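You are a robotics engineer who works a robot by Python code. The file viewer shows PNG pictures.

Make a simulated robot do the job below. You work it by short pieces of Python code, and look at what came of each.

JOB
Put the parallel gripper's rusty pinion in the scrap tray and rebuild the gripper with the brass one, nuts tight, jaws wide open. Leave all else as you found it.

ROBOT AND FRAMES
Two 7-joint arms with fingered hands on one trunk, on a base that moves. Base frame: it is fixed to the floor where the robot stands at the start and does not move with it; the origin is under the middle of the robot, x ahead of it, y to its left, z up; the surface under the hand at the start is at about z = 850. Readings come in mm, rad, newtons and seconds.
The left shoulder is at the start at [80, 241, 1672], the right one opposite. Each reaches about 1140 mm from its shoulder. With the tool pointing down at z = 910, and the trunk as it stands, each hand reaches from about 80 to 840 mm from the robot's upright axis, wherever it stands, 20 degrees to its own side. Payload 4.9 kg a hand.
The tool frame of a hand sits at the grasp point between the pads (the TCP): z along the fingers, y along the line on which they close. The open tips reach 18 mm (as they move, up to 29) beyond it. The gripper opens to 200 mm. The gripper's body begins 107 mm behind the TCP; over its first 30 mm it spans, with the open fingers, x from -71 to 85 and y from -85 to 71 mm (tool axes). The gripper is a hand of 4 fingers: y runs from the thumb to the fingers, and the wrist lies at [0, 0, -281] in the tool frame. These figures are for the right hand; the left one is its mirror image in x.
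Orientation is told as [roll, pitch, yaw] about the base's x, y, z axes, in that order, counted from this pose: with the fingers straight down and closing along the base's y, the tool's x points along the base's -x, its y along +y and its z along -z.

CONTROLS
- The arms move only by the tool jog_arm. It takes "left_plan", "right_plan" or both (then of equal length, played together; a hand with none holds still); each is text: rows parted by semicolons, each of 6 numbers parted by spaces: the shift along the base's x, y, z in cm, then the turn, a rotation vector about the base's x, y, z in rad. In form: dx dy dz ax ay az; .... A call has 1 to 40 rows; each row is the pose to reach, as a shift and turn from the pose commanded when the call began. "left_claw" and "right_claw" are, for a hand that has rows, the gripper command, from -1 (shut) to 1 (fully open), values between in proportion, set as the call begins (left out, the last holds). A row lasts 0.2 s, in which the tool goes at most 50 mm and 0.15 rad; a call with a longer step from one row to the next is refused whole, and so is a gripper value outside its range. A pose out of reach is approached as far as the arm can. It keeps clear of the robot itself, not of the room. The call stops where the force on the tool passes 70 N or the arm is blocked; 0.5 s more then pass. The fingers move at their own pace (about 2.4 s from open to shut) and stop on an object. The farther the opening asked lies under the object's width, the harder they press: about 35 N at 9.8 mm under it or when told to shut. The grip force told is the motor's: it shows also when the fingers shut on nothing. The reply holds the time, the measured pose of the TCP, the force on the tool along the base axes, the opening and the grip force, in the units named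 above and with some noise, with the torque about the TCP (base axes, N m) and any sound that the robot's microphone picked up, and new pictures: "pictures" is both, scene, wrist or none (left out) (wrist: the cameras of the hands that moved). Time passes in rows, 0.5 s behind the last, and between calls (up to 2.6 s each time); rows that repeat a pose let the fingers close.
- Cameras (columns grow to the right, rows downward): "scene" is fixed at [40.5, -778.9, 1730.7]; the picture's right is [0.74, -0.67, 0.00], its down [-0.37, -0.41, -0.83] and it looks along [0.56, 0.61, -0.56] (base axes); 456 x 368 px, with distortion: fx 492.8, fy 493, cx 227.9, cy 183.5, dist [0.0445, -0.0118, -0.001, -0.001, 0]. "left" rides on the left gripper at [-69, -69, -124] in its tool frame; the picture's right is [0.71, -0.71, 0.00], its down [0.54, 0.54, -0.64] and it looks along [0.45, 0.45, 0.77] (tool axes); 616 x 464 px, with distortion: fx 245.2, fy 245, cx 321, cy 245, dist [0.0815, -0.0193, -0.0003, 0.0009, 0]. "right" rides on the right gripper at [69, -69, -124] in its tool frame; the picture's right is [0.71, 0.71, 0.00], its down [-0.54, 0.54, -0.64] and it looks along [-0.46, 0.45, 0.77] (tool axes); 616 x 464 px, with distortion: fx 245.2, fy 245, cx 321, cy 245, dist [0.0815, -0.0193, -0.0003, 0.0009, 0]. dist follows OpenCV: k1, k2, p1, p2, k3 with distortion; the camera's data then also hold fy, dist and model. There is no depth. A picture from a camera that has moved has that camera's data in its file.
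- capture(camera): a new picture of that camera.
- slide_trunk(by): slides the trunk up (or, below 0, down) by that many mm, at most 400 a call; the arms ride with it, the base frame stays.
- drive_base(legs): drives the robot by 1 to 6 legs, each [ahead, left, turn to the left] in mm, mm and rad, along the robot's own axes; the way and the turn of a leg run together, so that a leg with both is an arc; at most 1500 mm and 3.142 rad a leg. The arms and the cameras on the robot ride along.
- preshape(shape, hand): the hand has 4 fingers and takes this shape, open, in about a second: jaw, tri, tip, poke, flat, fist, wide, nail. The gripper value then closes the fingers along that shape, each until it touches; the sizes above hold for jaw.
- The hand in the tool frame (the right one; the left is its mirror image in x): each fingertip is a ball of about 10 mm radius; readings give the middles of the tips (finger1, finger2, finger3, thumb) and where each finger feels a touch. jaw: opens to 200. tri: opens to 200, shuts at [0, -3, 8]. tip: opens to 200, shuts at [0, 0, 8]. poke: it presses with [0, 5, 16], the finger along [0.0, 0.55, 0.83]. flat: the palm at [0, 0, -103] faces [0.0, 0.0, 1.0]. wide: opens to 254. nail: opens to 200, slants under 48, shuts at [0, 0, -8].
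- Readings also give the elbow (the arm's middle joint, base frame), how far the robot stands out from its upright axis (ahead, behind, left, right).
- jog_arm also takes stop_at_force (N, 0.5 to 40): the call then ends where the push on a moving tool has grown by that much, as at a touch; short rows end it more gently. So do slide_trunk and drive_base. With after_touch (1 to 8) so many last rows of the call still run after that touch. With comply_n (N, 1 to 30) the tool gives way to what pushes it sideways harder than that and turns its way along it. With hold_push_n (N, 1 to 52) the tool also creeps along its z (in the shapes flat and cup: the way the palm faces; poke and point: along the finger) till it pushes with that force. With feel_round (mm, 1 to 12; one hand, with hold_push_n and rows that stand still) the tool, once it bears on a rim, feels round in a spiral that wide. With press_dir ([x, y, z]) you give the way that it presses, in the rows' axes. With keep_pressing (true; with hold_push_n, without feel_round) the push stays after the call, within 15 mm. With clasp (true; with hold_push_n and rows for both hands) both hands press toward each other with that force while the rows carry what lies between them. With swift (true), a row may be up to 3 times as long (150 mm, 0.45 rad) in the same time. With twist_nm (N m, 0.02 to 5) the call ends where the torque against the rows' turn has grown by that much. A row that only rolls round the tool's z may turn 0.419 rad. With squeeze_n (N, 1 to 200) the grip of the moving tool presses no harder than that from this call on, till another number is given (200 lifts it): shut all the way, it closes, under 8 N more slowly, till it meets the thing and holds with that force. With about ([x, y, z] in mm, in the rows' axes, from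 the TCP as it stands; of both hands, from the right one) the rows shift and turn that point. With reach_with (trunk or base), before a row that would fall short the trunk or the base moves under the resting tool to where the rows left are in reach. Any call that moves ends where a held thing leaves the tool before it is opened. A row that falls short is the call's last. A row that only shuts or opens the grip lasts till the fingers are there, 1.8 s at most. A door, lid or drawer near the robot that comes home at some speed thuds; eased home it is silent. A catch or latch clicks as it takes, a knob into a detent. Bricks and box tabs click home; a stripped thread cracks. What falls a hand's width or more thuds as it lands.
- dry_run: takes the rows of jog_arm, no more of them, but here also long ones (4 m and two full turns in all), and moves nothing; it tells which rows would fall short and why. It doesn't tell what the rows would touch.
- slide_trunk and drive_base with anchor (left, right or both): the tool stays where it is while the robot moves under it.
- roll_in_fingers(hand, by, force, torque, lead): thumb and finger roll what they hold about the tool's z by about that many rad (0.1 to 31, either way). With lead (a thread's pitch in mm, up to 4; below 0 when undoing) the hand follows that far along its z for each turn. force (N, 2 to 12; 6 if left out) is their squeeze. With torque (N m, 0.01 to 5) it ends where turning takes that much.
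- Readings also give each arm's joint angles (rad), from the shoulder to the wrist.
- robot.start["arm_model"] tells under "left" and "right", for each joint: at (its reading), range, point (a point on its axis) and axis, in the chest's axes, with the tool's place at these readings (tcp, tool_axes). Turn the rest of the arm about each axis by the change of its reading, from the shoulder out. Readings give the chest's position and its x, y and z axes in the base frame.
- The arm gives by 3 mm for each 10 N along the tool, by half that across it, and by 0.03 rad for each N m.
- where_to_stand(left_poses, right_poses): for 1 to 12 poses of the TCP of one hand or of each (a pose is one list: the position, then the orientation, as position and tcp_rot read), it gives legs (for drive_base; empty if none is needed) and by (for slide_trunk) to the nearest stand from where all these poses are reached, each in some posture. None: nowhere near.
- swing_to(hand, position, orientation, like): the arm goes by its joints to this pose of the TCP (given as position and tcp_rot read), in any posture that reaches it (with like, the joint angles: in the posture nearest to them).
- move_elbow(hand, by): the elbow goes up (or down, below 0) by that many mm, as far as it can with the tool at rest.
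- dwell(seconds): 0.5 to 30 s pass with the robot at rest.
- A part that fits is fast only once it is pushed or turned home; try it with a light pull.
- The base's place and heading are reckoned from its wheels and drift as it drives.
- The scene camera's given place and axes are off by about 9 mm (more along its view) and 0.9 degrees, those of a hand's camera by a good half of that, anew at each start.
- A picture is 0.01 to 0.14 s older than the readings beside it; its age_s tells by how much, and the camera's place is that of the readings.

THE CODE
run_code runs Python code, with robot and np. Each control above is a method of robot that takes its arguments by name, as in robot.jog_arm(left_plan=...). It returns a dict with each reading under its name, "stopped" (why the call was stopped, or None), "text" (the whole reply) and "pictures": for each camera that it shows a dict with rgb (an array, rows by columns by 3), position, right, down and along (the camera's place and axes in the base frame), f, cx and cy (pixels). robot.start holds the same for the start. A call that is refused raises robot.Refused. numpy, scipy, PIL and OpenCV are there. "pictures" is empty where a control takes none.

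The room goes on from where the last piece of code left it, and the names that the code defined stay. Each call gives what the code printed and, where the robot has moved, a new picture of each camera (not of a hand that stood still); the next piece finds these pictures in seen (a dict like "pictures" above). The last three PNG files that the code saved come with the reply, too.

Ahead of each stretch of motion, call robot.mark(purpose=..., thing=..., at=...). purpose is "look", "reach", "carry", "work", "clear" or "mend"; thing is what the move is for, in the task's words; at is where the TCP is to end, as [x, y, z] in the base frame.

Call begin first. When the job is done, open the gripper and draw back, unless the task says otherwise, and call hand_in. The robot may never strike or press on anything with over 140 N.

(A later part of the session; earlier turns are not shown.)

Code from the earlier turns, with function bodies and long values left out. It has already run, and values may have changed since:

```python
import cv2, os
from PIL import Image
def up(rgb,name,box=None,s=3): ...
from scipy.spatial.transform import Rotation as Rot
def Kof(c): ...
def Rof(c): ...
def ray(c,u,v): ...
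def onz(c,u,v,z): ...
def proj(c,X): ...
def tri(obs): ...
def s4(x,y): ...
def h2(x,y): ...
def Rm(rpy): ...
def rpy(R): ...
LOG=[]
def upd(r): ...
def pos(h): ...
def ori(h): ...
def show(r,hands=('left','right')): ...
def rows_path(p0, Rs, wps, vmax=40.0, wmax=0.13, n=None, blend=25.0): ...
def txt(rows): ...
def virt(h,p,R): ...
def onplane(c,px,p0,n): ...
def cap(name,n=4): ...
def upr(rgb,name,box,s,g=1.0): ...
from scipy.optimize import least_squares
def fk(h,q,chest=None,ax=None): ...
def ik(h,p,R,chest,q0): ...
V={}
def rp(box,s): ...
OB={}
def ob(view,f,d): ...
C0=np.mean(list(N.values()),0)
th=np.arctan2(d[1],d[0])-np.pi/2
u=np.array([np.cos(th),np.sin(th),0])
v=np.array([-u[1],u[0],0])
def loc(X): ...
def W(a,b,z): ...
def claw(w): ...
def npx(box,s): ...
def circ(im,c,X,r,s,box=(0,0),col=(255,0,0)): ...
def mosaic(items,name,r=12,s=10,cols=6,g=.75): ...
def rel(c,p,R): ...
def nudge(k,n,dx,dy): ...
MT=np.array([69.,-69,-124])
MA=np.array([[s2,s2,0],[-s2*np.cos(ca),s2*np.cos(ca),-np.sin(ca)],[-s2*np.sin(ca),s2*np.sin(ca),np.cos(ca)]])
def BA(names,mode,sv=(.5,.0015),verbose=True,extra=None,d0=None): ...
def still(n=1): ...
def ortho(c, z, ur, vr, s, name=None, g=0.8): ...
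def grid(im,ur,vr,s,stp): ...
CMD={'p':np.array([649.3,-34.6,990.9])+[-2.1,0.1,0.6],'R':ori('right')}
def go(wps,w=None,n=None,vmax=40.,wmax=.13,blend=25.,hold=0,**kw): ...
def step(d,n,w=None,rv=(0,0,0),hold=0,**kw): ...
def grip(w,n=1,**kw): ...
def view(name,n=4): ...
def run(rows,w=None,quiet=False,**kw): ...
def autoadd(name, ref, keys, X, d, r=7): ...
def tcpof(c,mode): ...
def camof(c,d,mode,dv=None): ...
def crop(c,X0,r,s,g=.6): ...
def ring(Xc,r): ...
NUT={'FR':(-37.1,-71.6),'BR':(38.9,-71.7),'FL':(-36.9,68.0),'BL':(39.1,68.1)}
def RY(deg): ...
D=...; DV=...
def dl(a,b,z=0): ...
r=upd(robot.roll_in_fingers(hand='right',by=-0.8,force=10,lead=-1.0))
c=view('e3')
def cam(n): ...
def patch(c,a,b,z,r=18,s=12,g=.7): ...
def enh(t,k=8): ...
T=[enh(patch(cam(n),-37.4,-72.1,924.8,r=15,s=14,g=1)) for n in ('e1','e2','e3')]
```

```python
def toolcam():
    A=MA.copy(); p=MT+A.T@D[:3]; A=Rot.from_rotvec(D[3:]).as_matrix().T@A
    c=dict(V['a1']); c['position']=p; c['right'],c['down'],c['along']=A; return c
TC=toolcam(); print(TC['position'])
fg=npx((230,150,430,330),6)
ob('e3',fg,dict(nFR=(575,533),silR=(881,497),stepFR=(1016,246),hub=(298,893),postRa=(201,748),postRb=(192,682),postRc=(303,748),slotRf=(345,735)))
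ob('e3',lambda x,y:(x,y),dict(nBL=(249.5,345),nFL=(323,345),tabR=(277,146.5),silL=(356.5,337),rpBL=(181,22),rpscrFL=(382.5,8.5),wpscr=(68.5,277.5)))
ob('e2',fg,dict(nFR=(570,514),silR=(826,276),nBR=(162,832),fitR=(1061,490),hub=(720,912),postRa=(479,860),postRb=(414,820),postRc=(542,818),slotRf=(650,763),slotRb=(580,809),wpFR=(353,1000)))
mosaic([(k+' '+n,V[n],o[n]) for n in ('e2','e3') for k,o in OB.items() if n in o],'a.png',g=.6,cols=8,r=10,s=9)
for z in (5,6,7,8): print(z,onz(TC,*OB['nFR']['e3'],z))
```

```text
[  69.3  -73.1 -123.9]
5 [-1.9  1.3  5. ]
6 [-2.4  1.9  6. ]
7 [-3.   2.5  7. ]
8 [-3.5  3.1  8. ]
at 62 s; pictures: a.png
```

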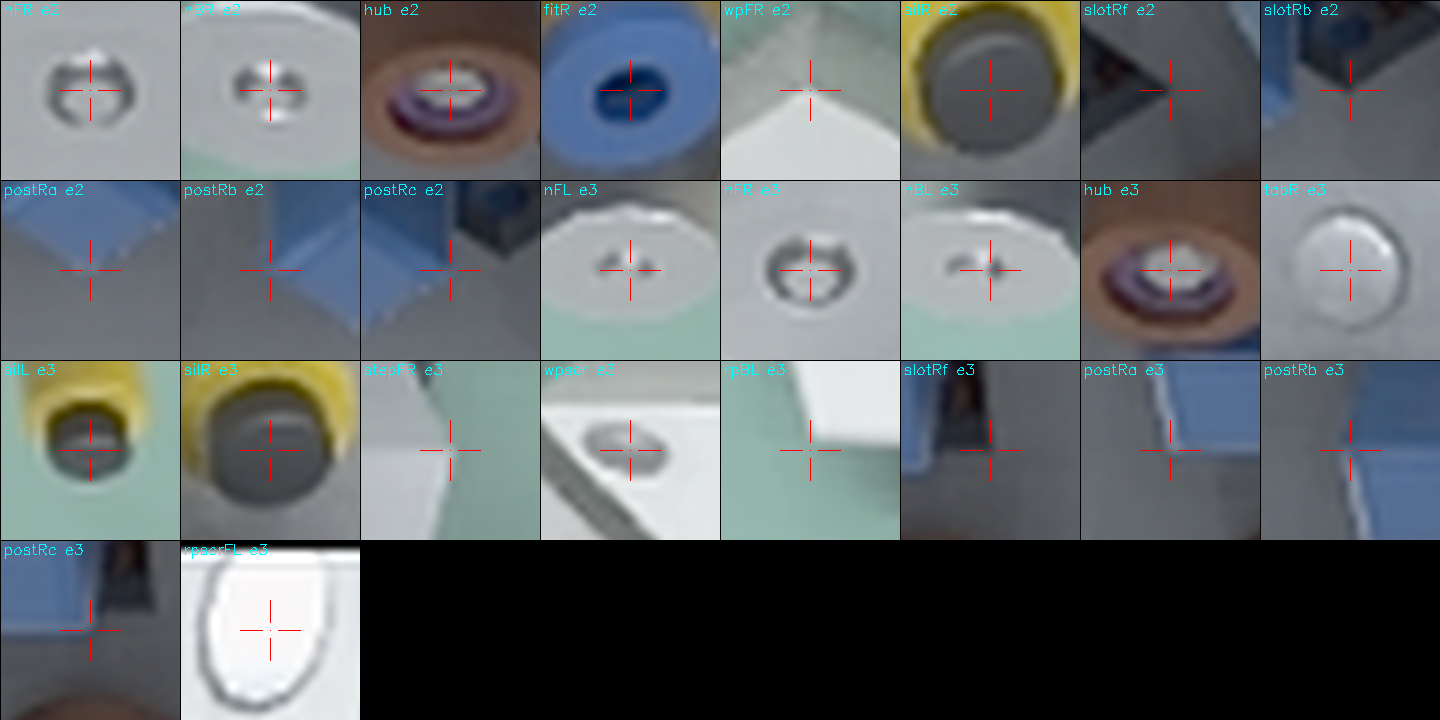

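```python
nudge('nBL','e3',-1.6,-.1);nudge('nFL','e3',-.3,-.2);nudge('nFR','e2',0,.2);nudge('wpscr','e3',-.5,-.3);nudge('rpBL','e3',.6,-1);nudge('silL','e3',-.1,.3);nudge('rpscrFL','e3',-.6,-1.3);nudge('silR','e3',0,.5);nudge('nFR','e3',0,.1)
for n in ('e2','e3'): V[n].pop('cmd',None); [V[n].pop(k) for k in list(V[n]) if k.startswith('_')]
def BA(names,mode='all',sv=(.7,.0015),verbose=True,extra=None):
    ks=[k for k,o in OB.items() if sum(n in o for n in names)>1]
    X0=[tri([(V[n],*OB[k][n]) for n in names if n in OB[k]])[0] for k in ks]
    nv=len(names); sc=np.r_[1,1,1,.01,.01,.01]
    I={n:[i for i,k in enumerate(ks) if n in OB[k]] for n in names}; U={n:np.array([OB[ks[i]][n] for i in I[n]]) for n in names}
    def f(x):
        d=x[:6]*sc; dv=x[6:6+6*nv].reshape(nv,6)*sc; X=x[6+6*nv:].reshape(-1,3)
        res=[d[:3]/3.,d[3:]/.006,(dv[:,:3]/sv[0]).ravel(),(dv[:,3:]/sv[1]).ravel()]
        rr=[(proj(camof(V[n],d,mode,dv[j]),X[I[n]])-U[n]).ravel()/.3 for j,n in enumerate(names)]
        if extra: f.ex=extra(d,dict(zip(names,dv)),dict(zip(ks,X))); res.append(f.ex)
        f.rr=rr
        return np.concatenate(res+rr)
    o=least_squares(f,np.r_[np.zeros(6+6*nv),np.ravel(X0)],loss='soft_l1',f_scale=2.,max_nfev=25); f(o.x)
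    d=o.x[:6]*sc; dv=o.x[6:6+6*nv].reshape(nv,6)*sc; X=dict(zip(ks,o.x[6+6*nv:].reshape(-1,3)))
    sd=np.sqrt(np.diag(np.linalg.inv(o.jac.T@o.jac)))
    if verbose:
        print(mode,'cost %.1f'%o.cost,'dt',np.round(d[:3],2).tolist(),'dr deg',np.round(np.degrees(d[3:]),2).tolist(),'sd',np.round(sd[:6]*np.r_[1,1,1,.57,.57,.57],2).tolist(),'rms px',[round(float(np.sqrt(np.mean(r**2))*.3),2) for r in f.rr],'extra',getattr(f,'ex',None))
    return d,dict(zip(names,dv)),X
def tcp_true(n,d,dv):
    c=camof(V[n],d,'all',dv); A=Rot.from_rotvec(d[3:]).as_matrix().T@MA; t=MT+MA.T@d[:3]
    R=Rof(c).T@A; return c['position']-R@t,R
def ex(d,dv,X):
    p,R=tcp_true('e2',d,dv['e2']); zc=np.mean([X[k][2] for k in ('slotRf','slotRb','slotLf','slotLb')])
    return np.array([((p+R@np.array([.3,31.2,17.7]))[2]-zc)/.4,(np.linalg.norm(X['nFL']+X['nBL']-X['nFR']-X['nBR'])/2-140)/.3])
NM=['a1','a2','a3','a4','a5','c1','e1','e2','e3']
D,DV,X=BA(NM,extra=ex); TC=toolcam(); print(TC['position'])
print('   ',{n:np.round(np.r_[x[:3],x[3:]*1000],1).tolist() for n,x in DV.items()})
print(*[(k,loc(X[k])) for k in X])
for n in NM:
    p,R=tcp_true(n,D,DV[n]); print(n,loc(p),loc(V[n]['p']),loc(V[n]['cmd']) if 'cmd' in V[n] else '',np.round(rpy(R),4).tolist(),R.T@(X['nFR']-p))
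```

```text
all cost 73.6 dt [-2.58, -2.35, -2.29] dr deg [-0.21, -0.26, -0.2] sd [0.72, 0.52, 0.62, 0.08, 0.19, 0.22] rms px [0.23, 0.18, 0.15, 0.18, 0.23, 0.25, 0.3, 0.16, 0.14] extra [0. 0.]
[  69.5  -73.1 -124.2]
    {'a1': [-0.5, -0.4, -0.4, 0.6, 0.7, 0.0], 'a2': [-0.6, -0.2, 0.1, 0.2, -0.4, 2.0], 'a3': [0.4, 0.3, 0.3, -1.3, 1.1, -1.0], 'a4': [0.1, -0.3, -0.6, -0.4, 0.6, -0.3], 'a5': [0.0, 0.2, -0.2, 0.4, -0.1, 0.1], 'c1': [-0.0, 0.2, 0.2, 0.2, -0.6, 1.2], 'e1': [0.4, 0.3, -0.1, 0.5, -0.2, -0.2], 'e2': [0.5, 0.1, 0.7, 0.1, -0.5, -0.7], 'e3': [-0.2, -0.2, 0.0, -0.6, -0.2, -0.9]}
('nFL', array([-37.6,  67.7, 924.7])) ('nFR', array([-37.6, -72. , 924.6])) ('nBR', array([ 38.5, -72.1, 924.5])) ('nBL', array([ 38.6,  68.1, 924.3])) ('hub', array([  0.4,  -2.2, 920.6])) ('fitL', array([-73.5,  20.9, 910.3])) ('fitR', array([-73.5, -25. , 910.1])) ('tabR', array([   0.3, -109.3,  856.5])) ('cBR', array([ 50.3, -86.3, 907.8])) ('wpFR', array([123. ,  23.6, 866.1])) ('silL', array([-73.5,  66.8, 916.4])) ('silR', array([-73.5, -71.3, 916.8])) ('stepFL', array([-93.1,  83. , 884.2])) ('stepFR', array([-93.4, -87.1, 884.1])) ('wpscr', array([231.6,  30.2, 866.6])) ('brass', array([172.1, 110.9, 898.4])) ('tabL', array([  0.5, 105.3, 856.3])) ('chBR', array([263.3,   8.3, 853.2])) ('rpBL', array([  43.1, -176.9,  866.7])) ('slotLf', array([ -6.4,  20.1, 910.1])) ('slotLb', array([  7.6,  20.1, 910.8])) ('slotRf', array([ -6.6, -24.2, 910.5])) ('slotRb', array([  7.5, -24.1, 910.5])) ('pRfi', array([-11.1, -34.9, 963.2])) ('postRa', array([  6.9, -44.1, 931.6])) ('postRb', array([  6.5, -55.4, 931.5])) ('postRc', array([ -5.1, -44.1, 931.4])) ('rpscrFL', array([ -65.4, -184. ,  867.5]))
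a1 [ -24.3  -99.5 1025.9] [ -24.2  -99.  1027.4] [ -23.8  -99.7 1025.6] [-0.0025, 0.0046, -0.0952] [ 19.   23.7 101.4]
a2 [  -0.3  -46.3 1028. ] [   0.2  -46.3 1027.7] [   0.2  -45.7 1028.2] [0.0033, 0.0008, -1.4241] [-25.8 -37.7 103.3]
a3 [  1.8 -47.1 959.3] [  1.4 -46.6 959.8] [  1.4 -47.4 959.5] [0.0012, -0.0073, -1.4261] [-24.7 -39.4  34.9]
a4 [  1.7 -47.4 958.4] [  1.5 -47.1 958. ] [  1.4 -47.4 959.5] [0.0015, -0.0066, -1.4257] [-24.5 -39.3  34. ]
a5 [  1.6 -47.6 991.4] [  1.7 -48.3 991.6] [  1.4 -47.4 991.5] [0.0022, -0.0057, -1.4248] [-24.1 -39.4  66.9]
c1 [  1.9  43.4 958.2] [  2.5  43.6 957.1] [  0.4  43.3 958.5] [-0.0007, -0.0077, -1.4238] [-115.1  -39.6   34.5]
e1 [-36.1 -71.1 952. ] [-36.2 -70.9 951.7] [-37.1 -71.6 952. ] [-0.0038, -0.0028, 0.1432] [ 1.5 -0.8 27.5]
e2 [-37.1 -70.2 927.9] [-38.  -70.  927.3]  [0.0084, -0.0023, 0.144] [ 0.5 -1.8  3.3]
e3 [-37.9 -74.8 930.1] [-38.6 -74.  930.1]  [0.0014, 0.0056, 0.9437] [-2.2  1.7  5.5]
at 62 s; pictures: none, as the robot has not moved
```

```python
C0=C0+u*.5+v*(-2.1); print(loc(X['nFR']),loc(X['nBL']))
NUT={'FR':(-38.05,-70),'BR':(38.05,-70),'FL':(-38.05,70),'BL':(38.05,70)}
ZC=910.5
CMD['p']=W(-38.7,-71.5,929.0); CMD['R']=Rm([0.002,-0.003,0.944])
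def yawrel(R=None): return float(np.degrees(rpy(CMD['R'] if R is None else R)[2]-th))
def turn_rows(deg,dp=(0,0,0),pre=0,post=0,rate=.38):
    a=np.radians(deg); n=max(1,int(np.ceil(abs(a)/rate)))
    if n>=3: n+=1; vv=np.ones(n); vv[0]=vv[-1]=.5
    else: vv=np.ones(n)
    s=np.cumsum(vv)/vv.sum(); z=CMD['R'][:,2]*-1
    return [np.zeros(6)]*pre+[np.r_[np.array(dp)*t,z*a*t] for t in s]+[np.r_[np.array(dp),z*a]]*post
print(yawrel())
r=run(turn_rows(-27-yawrel(),W(*NUT['FR'],929.5)-CMD['p'],pre=1),w=32)
c=view('e4'); up(c['rgb'],'a.png',(230,150,430,330),6)
r=grip(14,n=4,squeeze_n=200)
c=view('e5'); up(c['rgb'],'b.png',(230,150,430,330),6)
```

```text
[-38.1 -69.9 924.6] [ 38.1  70.2 924.3]
45.72231108714373
t 64.1 stopped: None
  right p [611.0, -66.0, 930.4] rot [-0.001, 0.004, -0.327] F [-1.5, 0.1, 0.0] T [0.01, 0.0, -0.01] w 32.3 gf 0.0
  | right joints allow a turn about the tool's z of: [3.84, -2.094]
  loc [-39.5 -71.2 930.4] cmd [-38.  -70.  929.5] tips [[144.3, -0.3, -10.8], [0.4, 26.5, 8.2], [-145.9, 0.1, -12.4], [-0.1, -25.0, 8.2]] meanF None
t 66.0 stopped: None
  right p [613.1, -65.9, 929.8] rot [0.001, 0.006, -0.322] F [0.9, 2.8, 0.1] T [0.03, 0.02, 0.03] w 22.2 gf 29.1
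  | right_touch: [-, [0.5, 11.7, 7.1], -, [-0.3, -9.8, 5.1]]
  | right joints allow a turn about the tool's z of: [3.84, -2.094]
  loc [-37.4 -71.4 929.8] cmd [-38.  -70.  929.5] tips [[128.1, 0.4, 0.7], [1.0, 18.9, 7.0], [-119.3, 0.1, 5.1], [-0.1, -17.3, 6.4]] meanF [0.2, 1.64, 0.12]
at 66 s; pictures: scene, right, a.png, b.png
```

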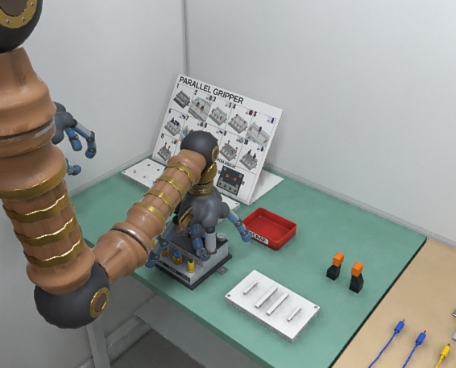

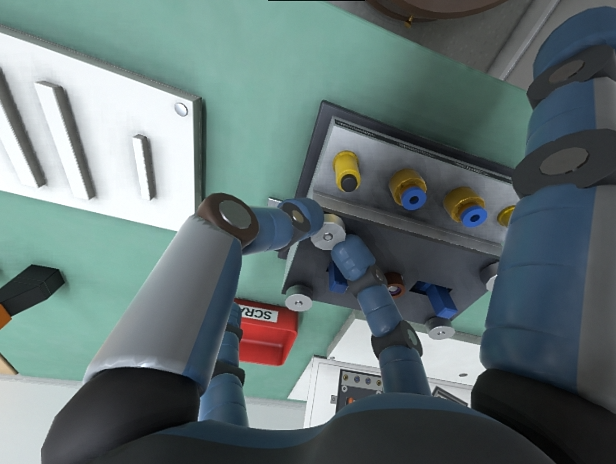

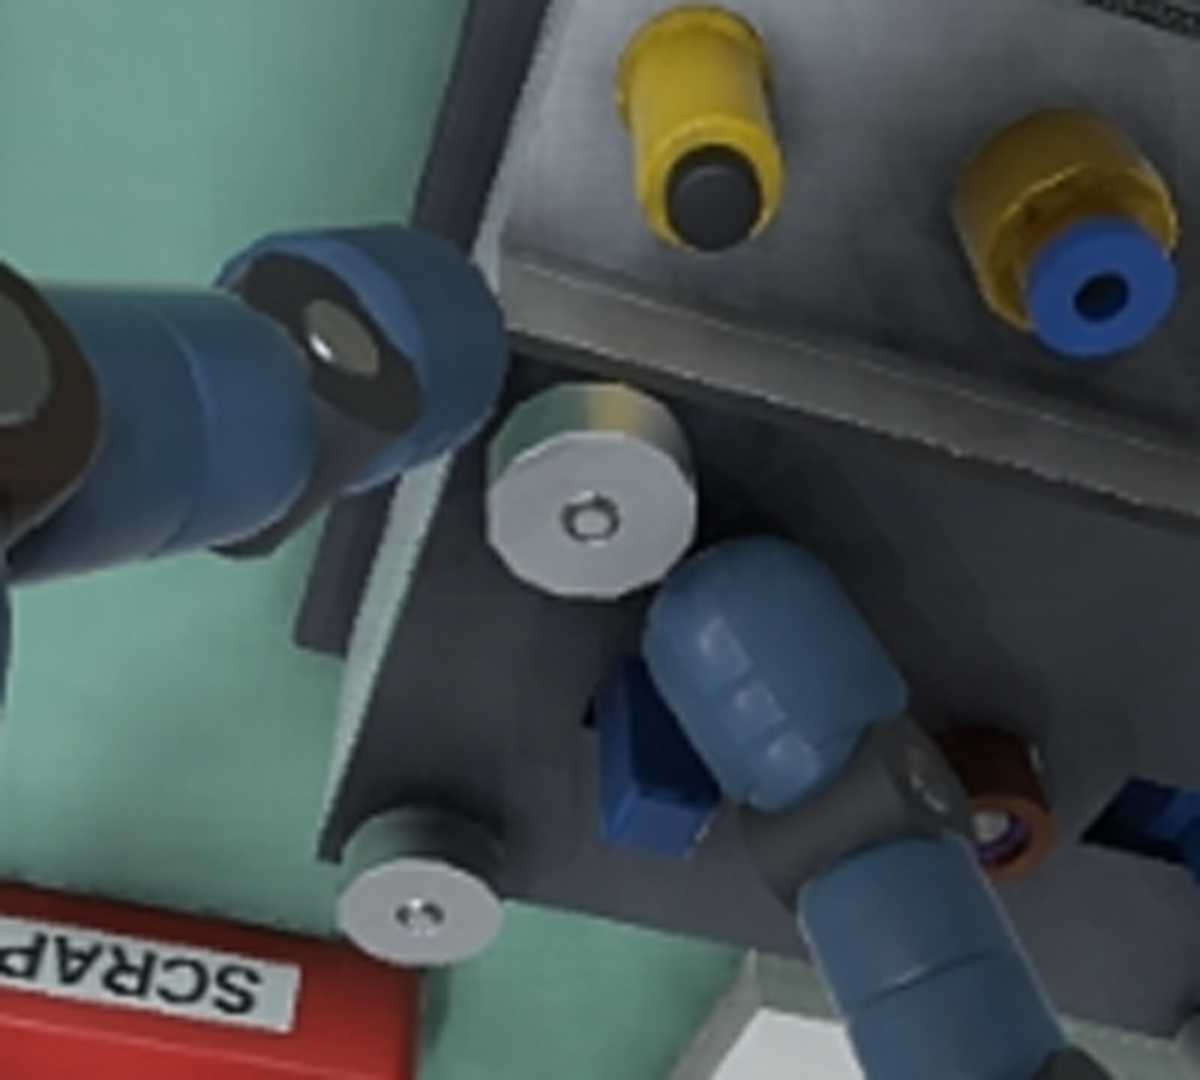

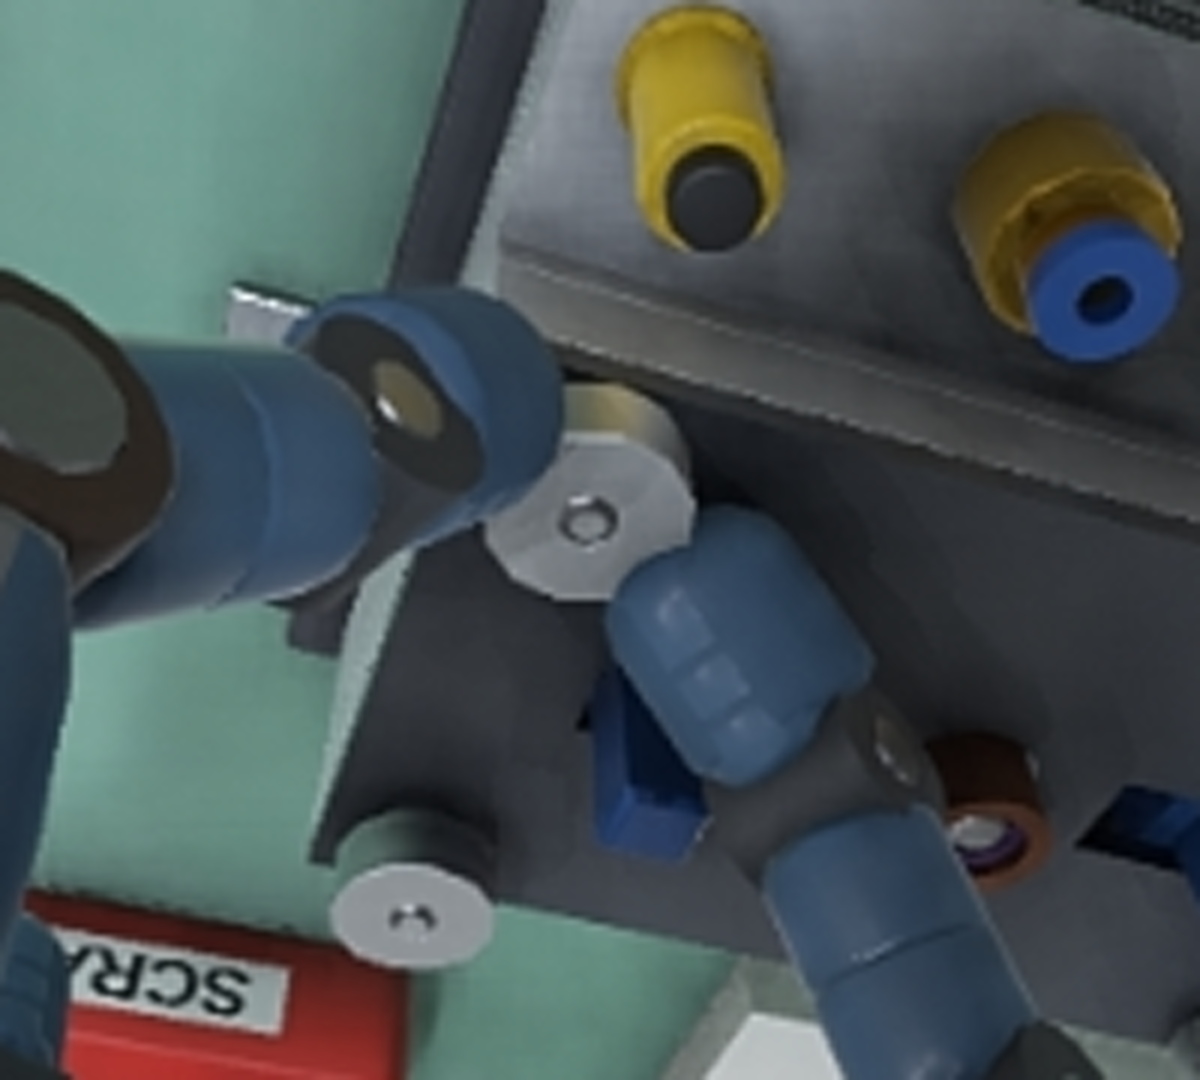

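```python
r=run(turn_rows(80,(0,0,.3),rate=.3),twist_nm=0.8)
c=view('e6'); up(c['rgb'],'a.png',(230,150,430,330),6)
```

```text
t 67.7 stopped: None
  right p [612.6, -65.1, 929.5] rot [0.006, -0.001, 1.071] F [-1.4, 1.0, 0.8] T [0.04, 0.02, 0.05] w 22.3 gf 29.8
  | right_touch: [-, [-1.2, 12.6, 7.0], -, [0.1, -9.7, 6.3]]
  | right joints allow a turn about the tool's z of: [5.236, -0.698]
  loc [-37.8 -70.5 929.5] cmd [-38.  -70.  929.8] tips [[117.7, 0.2, 6.7], [-0.8, 19.0, 7.1], [-115.7, 0.7, 5.4], [-0.1, -17.3, 6.4]] meanF None
at 68 s; pictures: scene, right, a.png
```

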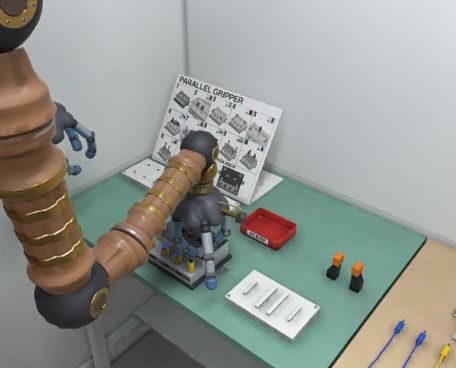

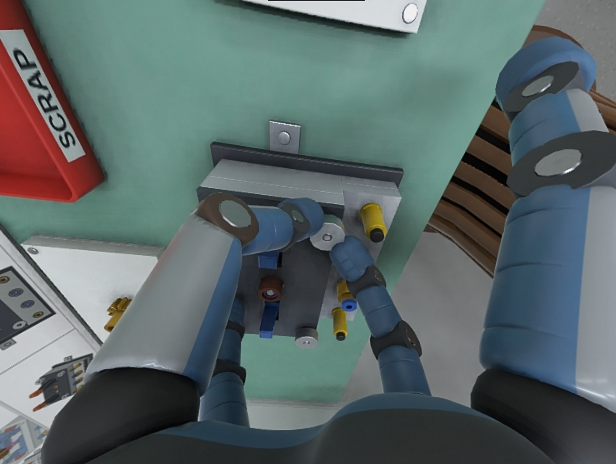

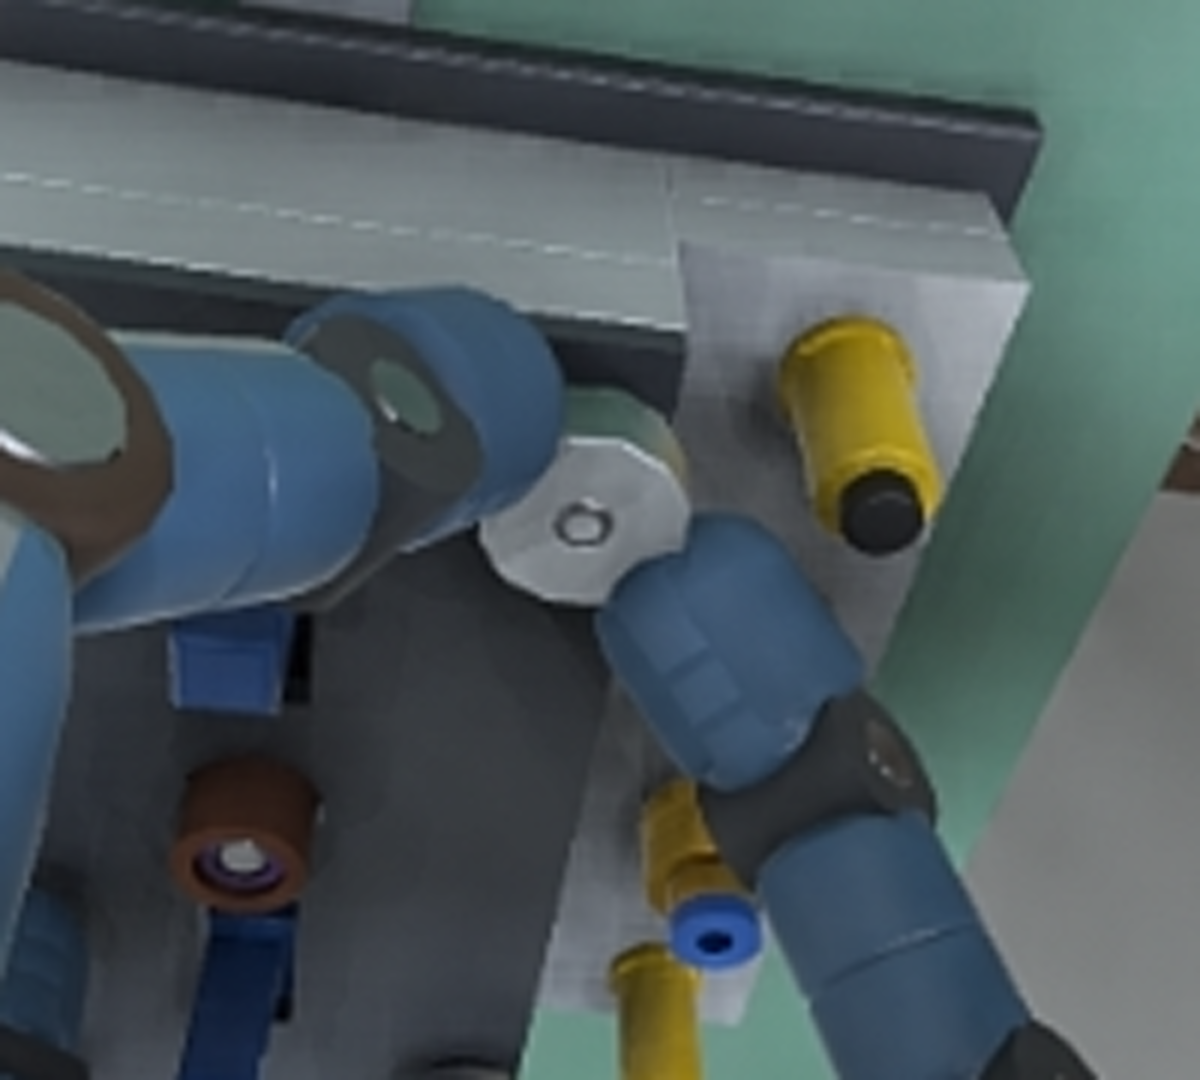

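```python
def brief(r,tag=''):
    print(tag,'t',r['t'],'loc',loc(pos('right')),'yaw %.0f'%yawrel(ori('right')),'F',r['right_wrist_force'],'T',r['right_torque'],'w',r['right_width'],'gf',r['right_gripper_force'],'spare',r['right_fingertips'][0][0],r['right_fingertips'][2][0],'touch',r.get('right_touch'),'STOP '+r['stopped'][:70] if r['stopped'] else '',[l for l in r['text'].split('\n') if 'heard' in l])
def back(to,dz=0.,w=32,dp=None):
    r=run(turn_rows(to-yawrel(),(0,0,dz) if dp is None else dp,pre=2),w=w,quiet=True,twist_nm=0.4); brief(r,'back'); return r
def fwd(to,dz=0.,w=16,sq=10,pre=3,tw=0.6,**kw):
    r=run(turn_rows(to-yawrel(),(0,0,dz),pre=pre),w=w,squeeze_n=sq,quiet=True,twist_nm=tw,**kw); brief(r,'turn'); return r
for i in range(2):
    r=back(-28)
    if r['stopped']: break
    r=fwd(58,.3)
    if r['stopped']: break
c=view('e7'); up(c['rgb'],'a.png',(230,150,430,330),6)
```

```text
back t 70.2 loc [-38.8 -71.7 930.8] yaw -28 F [-0.3, 0.2, -0.3] T [0.02, -0.03, -0.02] w 33.7 gf 0.0 spare 142.5 -145.3 touch None  []
turn t 72.9 loc [-38.3 -70.7 931.2] yaw 58 F [-1.6, 3.5, -0.2] T [0.01, 0.04, -0.03] w 24.3 gf 10.1 spare 115.1 -115.3 touch [None, [-1.9, 12.6, 6.9], None, [-0.5, -10.7, 6.1]]  []
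back t 75.5 loc [-37.8 -72.4 930.3] yaw -28 F [-0.1, 1.0, -0.3] T [-0.01, 0.01, 0.02] w 32.7 gf 0.0 spare 141.6 -145.6 touch None  []
turn t 78.2 loc [-36.7 -70.6 931.6] yaw 58 F [-1.6, 3.8, 0.1] T [0.01, 0.01, -0.03] w 22.5 gf 9.8 spare 119.6 -114.7 touch [None, [-2.0, 11.9, 8.7], None, [1.7, -10.6, 6.2]]  []
at 78 s; pictures: scene, right, a.png
```

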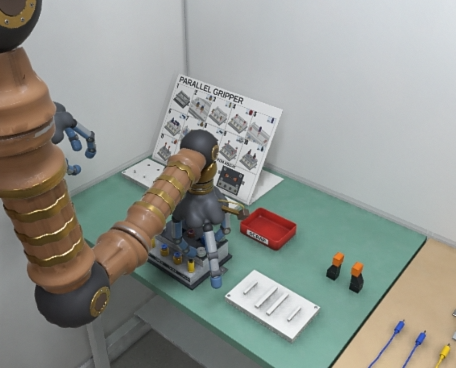

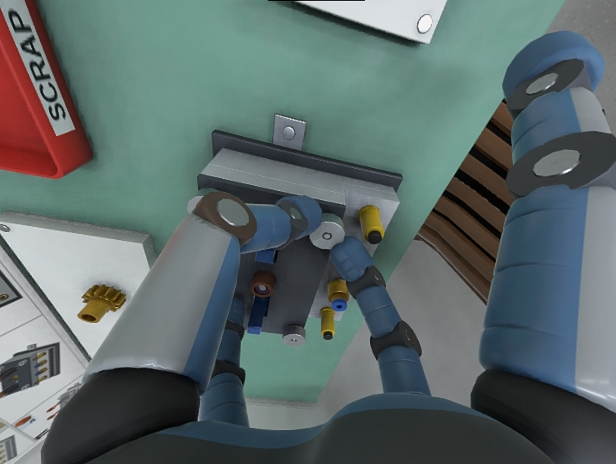

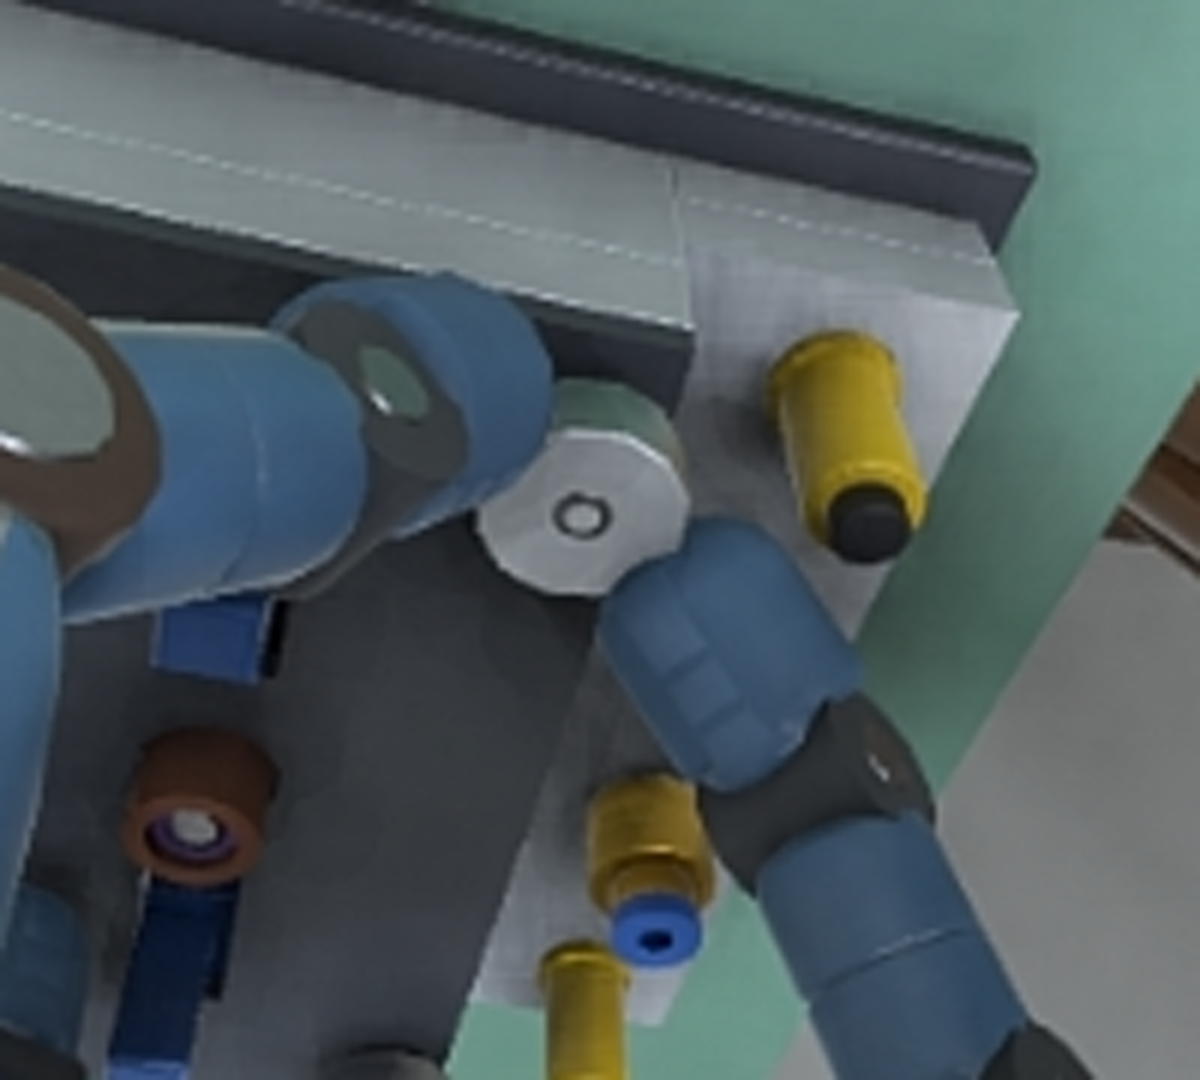

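```python
import time
t0=time.time()
r=back(-28,dp=dl(-.2,1.7,-.8)); CMD['p']=W(*NUT['FR'],929.6)
tot=290
for i in range(5):
    r=fwd(56,1.8); tot+=84
    if r['stopped'] or r['right_wrist_force'][2]>-1.2: break
    if i<4:
        r=back(-28,-1.7)
        if r['stopped']: break
print(tot,time.time()-t0)
c=view('e8'); up(c['rgb'],'a.png',(230,150,430,330),6)
```

```text
back t 80.9 loc [-36.3 -69.8 929.2] yaw -28 F [-0.3, -0.7, 0.5] T [-0.01, 0.02, 0.04] w 32.4 gf 0.1 spare 145.7 -146.0 touch None  []
turn t 83.7 loc [-38.9 -69.3 931.5] yaw 56 F [0.4, 1.1, -2.0] T [-0.03, 0.01, -0.03] w 22.4 gf 9.8 spare 115.6 -115.3 touch [None, [0.2, 12.2, 6.9], None, [1.1, -12.3, 7.5]]  []
back t 86.3 loc [-38.7 -70.1 931.7] yaw -28 F [-0.3, -0.7, 0.1] T [0.0, -0.02, 0.02] w 33.2 gf 0.0 spare 146.7 -145.2 touch None  []
turn t 89.1 loc [-38.5 -70.  932.2] yaw 56 F [0.6, -2.0, -1.5] T [-0.01, 0.0, 0.02] w 22.8 gf 10.4 spare 116.1 -125.0 touch [None, [0.4, 11.6, 7.0], None, [-1.3, -11.9, 6.9]]  []
back t 91.7 loc [-38.  -68.2 931.3] yaw -28 F [0.2, 0.2, 0.7] T [0.01, -0.01, 0.02] w 30.2 gf 0.2 spare 145.9 -143.2 touch None  []
turn t 94.2 loc [-38.3 -68.4 931.2] yaw 56 F [-0.5, -2.2, -1.8] T [-0.04, 0.03, -0.02] w 19.7 gf 9.8 spare 115.6 -125.9 touch [None, [0.3, 11.4, 8.0], None, [0.4, -11.7, 9.0]]  []
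back t 96.9 loc [-37.6 -70.4 929. ] yaw -28 F [0.6, 0.1, 0.4] T [0.0, 0.01, 0.01] w 32.1 gf 0.1 spare 144.3 -146.2 touch None  []
turn t 99.5 loc [-36.5 -68.8 930.3] yaw 56 F [-0.4, -2.7, -1.1] T [-0.02, 0.0, -0.01] w 21.4 gf 10.3 spare 120.4 -116.0 touch [None, [-1.2, 12.2, 6.6], None, [0.6, -11.3, 7.5]]  []
626 44.55555534362793
at 100 s; pictures: scene, a.png
```

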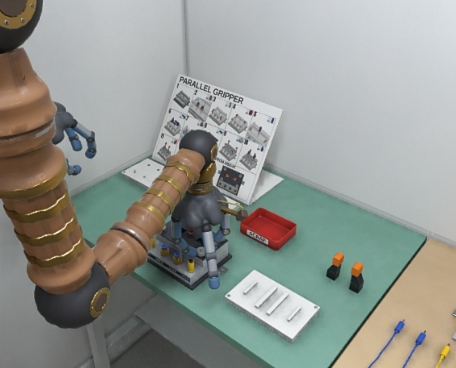

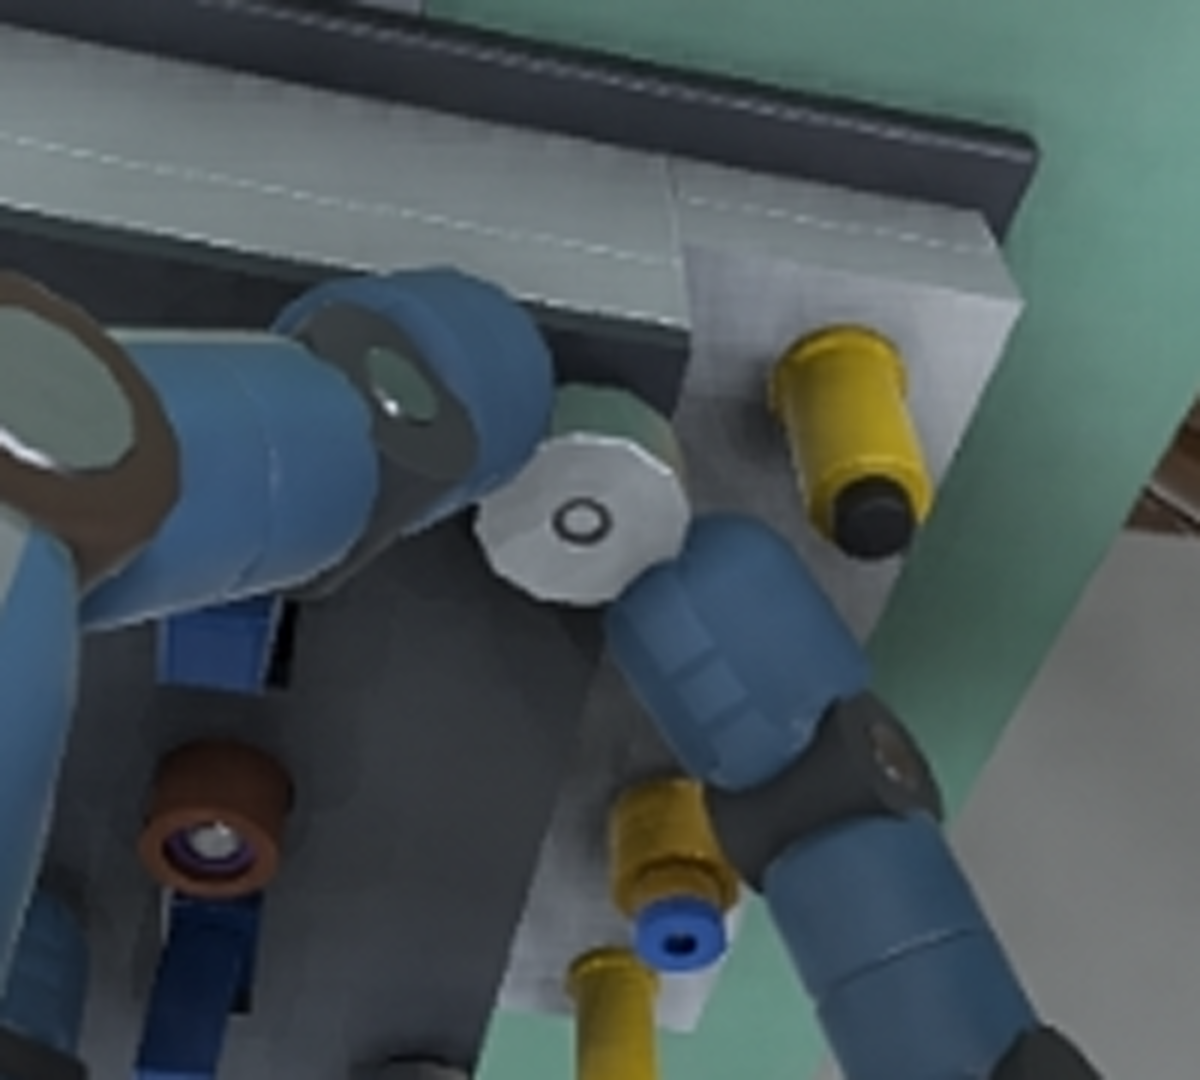

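```python
def lmpatch(c,Xk,r=7,s=5):
    l=loc(Xk); return ortho(c,Xk[2],(l[0]-r,l[0]+r),(l[1]-r,l[1]+r),s,g=.7)
def pnp(n,obs,sv=(1.2,.003)):
    ks=list(obs); Xs=np.array([X[k] for k in ks]); U=np.array([obs[k] for k in ks])
    f=lambda x:np.r_[x[:3]/sv[0],x[3:]*.01/sv[1],(proj(camof(V[n],D,'all',np.r_[x[:3],x[3:]*.01]),Xs)-U).ravel()/.3]
    o=least_squares(f,np.zeros(6),loss='soft_l1',f_scale=1.5); DV[n]=np.r_[o.x[:3],o.x[3:]*.01]
    return np.round(np.linalg.norm(o.fun[6:].reshape(-1,2),axis=1)*.3,2)
REF=list(NM)
def locate(n,skip=('nFR','nBR','nFL','nBL'),verbose=True,thr=.8):
    # match plan-view patches of each landmark against the most similar mapped view
    obs={}
    for it in range(2):
        c=cam(n); obs={}
        for k,Xk in X.items():
            if k in skip or k.startswith('p') or k=='brass': continue
            px=proj(c,Xk)[0]; dd=Xk-c['position']; dd/=np.linalg.norm(dd)
            if not(8<px[0]<608 and 8<px[1]<456) or dd@c['along']<.5: continue
            best=None
            cands=[]
            for m in REF:
                if m in OB[k]:
                    e=Xk-cam(m)['position']; cands.append((-(e@dd)/np.linalg.norm(e),m))
            big=lmpatch(c,Xk,r=10,s=4).astype(np.float32)
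            for _,m in sorted(cands)[:2]:
                cm=cam(m); t=lmpatch(cm,onz(cm,*OB[k][m],Xk[2]),r=6,s=4).astype(np.float32)
                R_=cv2.matchTemplate(big,t,cv2.TM_CCOEFF_NORMED); _,mx,_,(j,i)=cv2.minMaxLoc(R_)
                if 0<i<R_.shape[0]-1 and 0<j<R_.shape[1]-1 and mx>thr and (best is None or mx>best[0]):
                    di=.5*(R_[i-1,j]-R_[i+1,j])/(R_[i-1,j]-2*R_[i,j]+R_[i+1,j]); dj=.5*(R_[i,j-1]-R_[i,j+1])/(R_[i,j-1]-2*R_[i,j]+R_[i,j+1])
                    best=(mx,Xk-u*((i+di)/4-4)-v*((j+dj)/4-4))
            if best: obs[k]=proj(c,best[1])[0]
        if len(obs)<2: print('few landmarks',list(obs)); break
        res=pnp(n,obs)
    p,R=tcp_true(n,D,DV.get(n))
    if verbose: print(n,'true tcp',np.round(loc(p),1),'read',loc(V[n]['p']),'rpy',np.round(rpy(R)[:2],4).tolist(),dict(zip(obs,res.tolist())) if len(obs)>1 else '')
    return p,R
for n in ('e4','e5','e6','e7','e8'): locate(n)
T=[]
for n in ('e2','e3','e4','e6','e7','e8'):
    t,dr=crop(cam(n),X['nFR'],22,11,g=.8); dr(ring(X['nFR'],12)); dr(ring(X['nFR'],3.3)); dr(ring(X['nFR']+[0,0,2],12),(0,255,0)); T.append(t)
Image.fromarray(np.vstack([np.hstack(T[:3]),np.hstack(T[3:])])).save('a.png')
```

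```text
e4 true tcp [-38.7 -72.1 931. ] read [-39.5 -71.2 930.4] rpy [-0.0011, 0.0057] {'fitL': 0.28, 'fitR': 0.96, 'cBR': 1.51, 'wpFR': 0.3, 'silR': 0.25, 'stepFR': 3.93, 'wpscr': 0.37, 'chBR': 0.64, 'slotLf': 0.44, 'slotLb': 0.76}
e5 true tcp [-38.1 -71.7 929.7] read [-37.4 -71.4 929.8] rpy [0.0007, 0.0056] {'fitL': 0.25, 'fitR': 0.95, 'cBR': 1.59, 'wpFR': 0.21, 'silR': 0.33, 'stepFR': 3.8, 'wpscr': 0.2, 'chBR': 0.47, 'slotLf': 0.44, 'slotLb': 0.67}
e6 true tcp [-37.7 -70.2 929.4] read [-37.8 -70.5 929.5] rpy [0.0027, -0.002] {'hub': 0.33, 'fitL': 0.18, 'tabR': 0.65, 'cBR': 1.43, 'wpFR': 0.51, 'silL': 0.18, 'silR': 0.39, 'stepFL': 0.44, 'stepFR': 1.04, 'wpscr': 0.13, 'slotRf': 1.98, 'rpscrFL': 4.05}
e7 true tcp [-37.6 -70.5 931.8] read [-36.7 -70.6 931.6] rpy [0.0018, 0.0049] {'hub': 0.83, 'fitL': 0.34, 'tabR': 0.37, 'cBR': 0.93, 'wpFR': 0.29, 'silL': 0.17, 'silR': 0.26, 'stepFL': 0.7, 'stepFR': 0.69, 'slotLf': 2.39}
e8 true tcp [-37.6 -70.4 931.3] read [-36.5 -68.8 930.3] rpy [-0.0039, 0.0087] {'hub': 0.39, 'fitL': 0.41, 'tabR': 0.25, 'cBR': 0.76, 'wpFR': 0.64, 'silL': 0.11, 'silR': 0.3, 'stepFL': 0.9, 'stepFR': 0.45, 'wpscr': 0.17}
at 100 s; pictures: a.png
```

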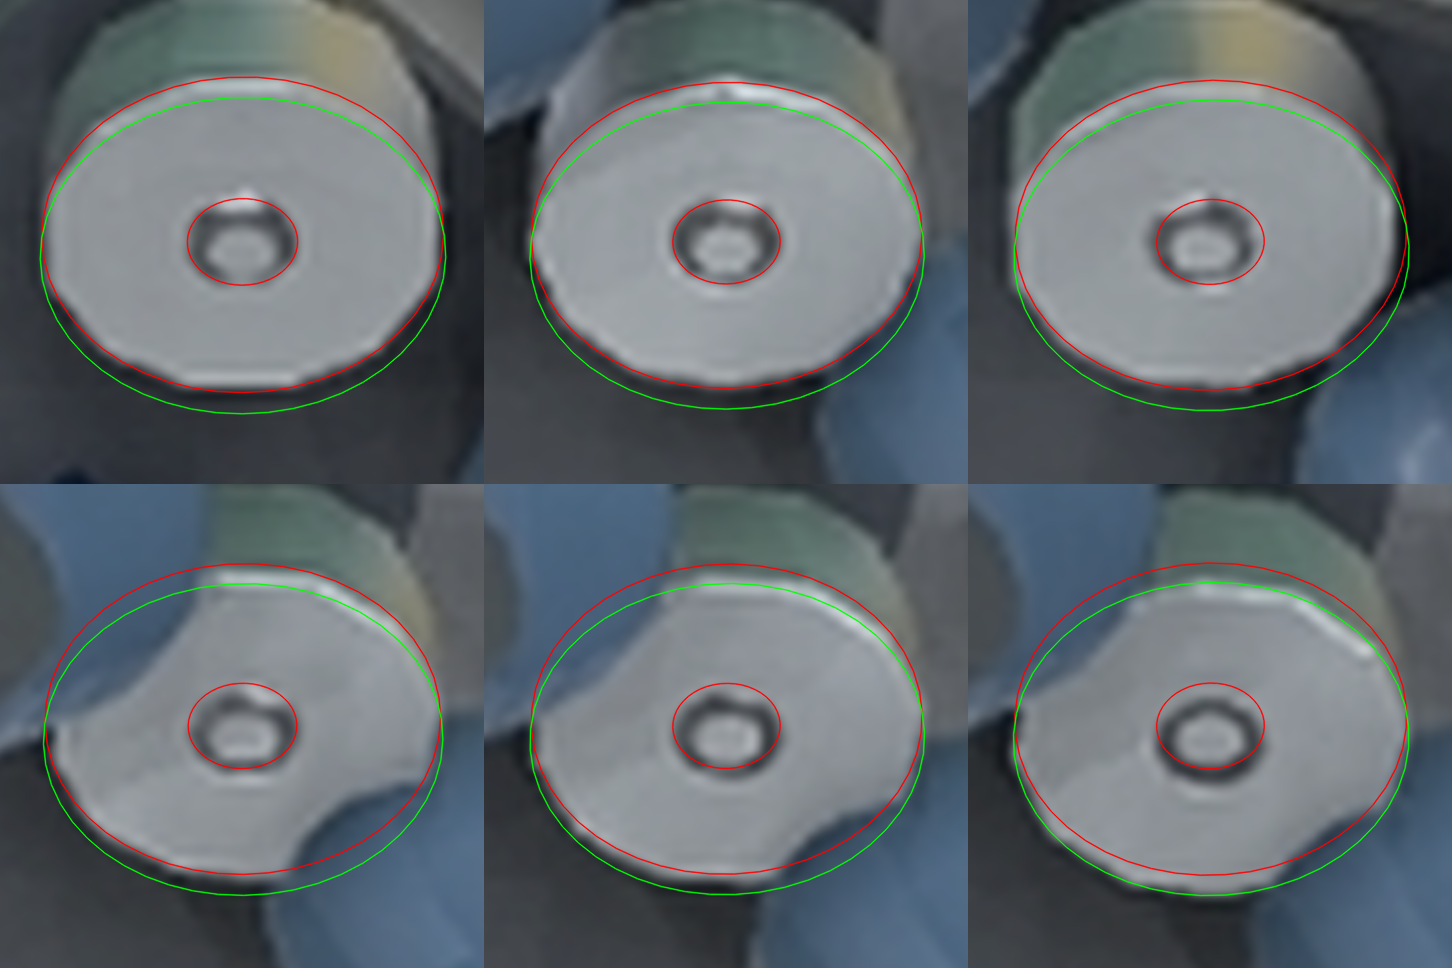

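```python
from scipy.ndimage import map_coordinates
def nut_h(n,key,hs=np.arange(-1.5,20,.1)):
    c=cam(n); g=cv2.GaussianBlur(c['rgb'].astype(np.float32).mean(2),(0,0),.6); P0=W(*NUT[key],924.5)
    d=P0-c['position']; a0=np.arctan2(d[1],d[0]); ang=np.r_[a0+np.radians(np.arange(-12,50,4)),a0+np.pi+np.radians(np.arange(-12,50,4))]
    e=np.c_[np.cos(ang),np.sin(ang),0*ang]; sc=[]
    for h in hs:
        a=proj(c,P0+[0,0,h]+e*11.2); b=proj(c,P0+[0,0,h]+e*12.5)
        sc.append(np.mean(np.clip(map_coordinates(g,a.T[::-1],order=1)-map_coordinates(g,b.T[::-1],order=1),-40,40)))
    return float(np.round(hs[np.argmax(sc)],1)),round(float(np.max(sc)))
for k in ('cBR','stepFR','rpscrFL'): X.pop(k,None)
print([nut_h(n,'FR') for n in ('e2','e3','e4','e6','e7','e8')])
cnt=[0]
def snap(key,n=1):
    cnt[0]+=1; nm='s%d'%cnt[0]; view(nm,n); p,R=locate(nm,verbose=False); h=nut_h(nm,key); print('    ',nm,'tcp',loc(p),'nut up',h); return h[0],p
hprev=1.8
for i in range(6):
    r=back(-28,-1.8)
    if r['stopped']: break
    r=fwd(56,2.0); tot+=84
    h,p=snap('FR')
    if r['stopped'] or h-hprev>.9: break
    hprev=h
print(tot)
up(V['s%d'%cnt[0]]['rgb'],'a.png',(230,150,430,330),6)
```

```text
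[(-0.5, 40), (0.0, 38), (-0.4, 39), (0.4, 15), (0.6, 18), (1.5, 23)]
back t 102.2 loc [-37.5 -69.7 931.1] yaw -28 F [-0.8, 0.1, 1.0] T [0.0, 0.0, -0.03] w 31.4 gf 0.1 spare 146.2 -146.2 touch None  []
turn t 104.9 loc [-38.5 -69.  931.3] yaw 56 F [1.2, -0.3, -2.9] T [0.0, 0.01, -0.03] w 22.6 gf 10.2 spare 119.0 -114.6 touch [None, [0.0, 11.6, 7.6], None, [0.6, -12.5, 8.1]]  []
     s1 tcp [-38.9 -69.8 931.7] nut up (1.5, 24)
back t 107.5 loc [-38.8 -69.6 932.3] yaw -28 F [-0.4, -0.1, 0.7] T [0.02, -0.02, 0.03] w 32.1 gf 0.1 spare 144.8 -145.3 touch None  []
turn t 110.1 loc [-38.5 -69.2 931.8] yaw 56 F [-2.4, -0.8, -2.8] T [-0.01, 0.02, -0.05] w 20.4 gf 10.2 spare 115.3 -115.9 touch [None, [1.2, 12.8, 8.4], None, [-1.2, -11.2, 6.5]]  []
     s2 tcp [-38.1 -70.4 932.3] nut up (1.7, 20)
back t 112.8 loc [-39.1 -70.2 932.2] yaw -28 F [-0.2, -0.1, 0.1] T [-0.04, 0.0, 0.02] w 30.6 gf 0.0 spare 145.5 -143.1 touch None  []
turn t 115.3 loc [-39.2 -70.6 932.7] yaw 56 F [0.1, 0.8, -3.3] T [0.05, 0.04, -0.02] w 21.0 gf 10.3 spare 116.2 -128.0 touch [None, [-1.0, 10.4, 7.0], None, [0.1, -10.8, 6.5]]  []
     s3 tcp [-38.3 -70.2 931.9] nut up (2.0, 20)
back t 117.8 loc [-39.  -70.5 932.6] yaw -28 F [-0.5, -0.6, 0.0] T [0.01, -0.03, 0.0] w 32.4 gf 0.0 spare 142.1 -146.2 touch None  []
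turn t 120.5 loc [-39.1 -70.3 932.5] yaw 56 F [1.3, -0.9, -0.2] T [-0.03, -0.03, -0.02] w 22.8 gf 10.0 spare 128.6 -117.2 touch [None, [-2.3, 11.3, 6.8], None, [0.7, -12.1, 7.0]]  []
     s4 tcp [-38.3 -69.9 931.6] nut up (2.2, 21)
back t 123.0 loc [-39.2 -70.3 932.7] yaw -28 F [-0.4, -0.2, 0.2] T [-0.01, 0.01, 0.0] w 31.6 gf 0.0 spare 145.5 -145.7 touch None  []
turn t 125.6 loc [-38.5 -70.1 932.7] yaw 57 F [0.3, -0.5, -1.5] T [-0.06, -0.02, -0.01] w 22.0 gf 10.1 spare 120.2 -116.1 touch [None, [-2.2, 11.8, 6.8], None, [0.6, -11.2, 7.3]]  []
     s5 tcp [-38.5 -70.2 932.6] nut up (2.3, 21)
back t 128.3 loc [-38.  -70.3 932.3] yaw -28 F [0.4, 0.6, -0.2] T [0.02, 0.03, 0.0] w 31.2 gf 0.0 spare 146.2 -146.3 touch None  []
turn t 131.0 loc [-39.3 -70.  932.9] yaw 56 F [-1.6, 1.1, -0.8] T [0.01, 0.04, -0.02] w 21.9 gf 6.2 spare 115.3 -115.9 touch [None, [-0.1, 11.6, 8.4], None, [-0.3, -11.7, 6.4]]  []
     s6 tcp [-37.9 -70.1 932.5] nut up (2.6, 22)
1130
at 131 s; pictures: scene, a.png
```

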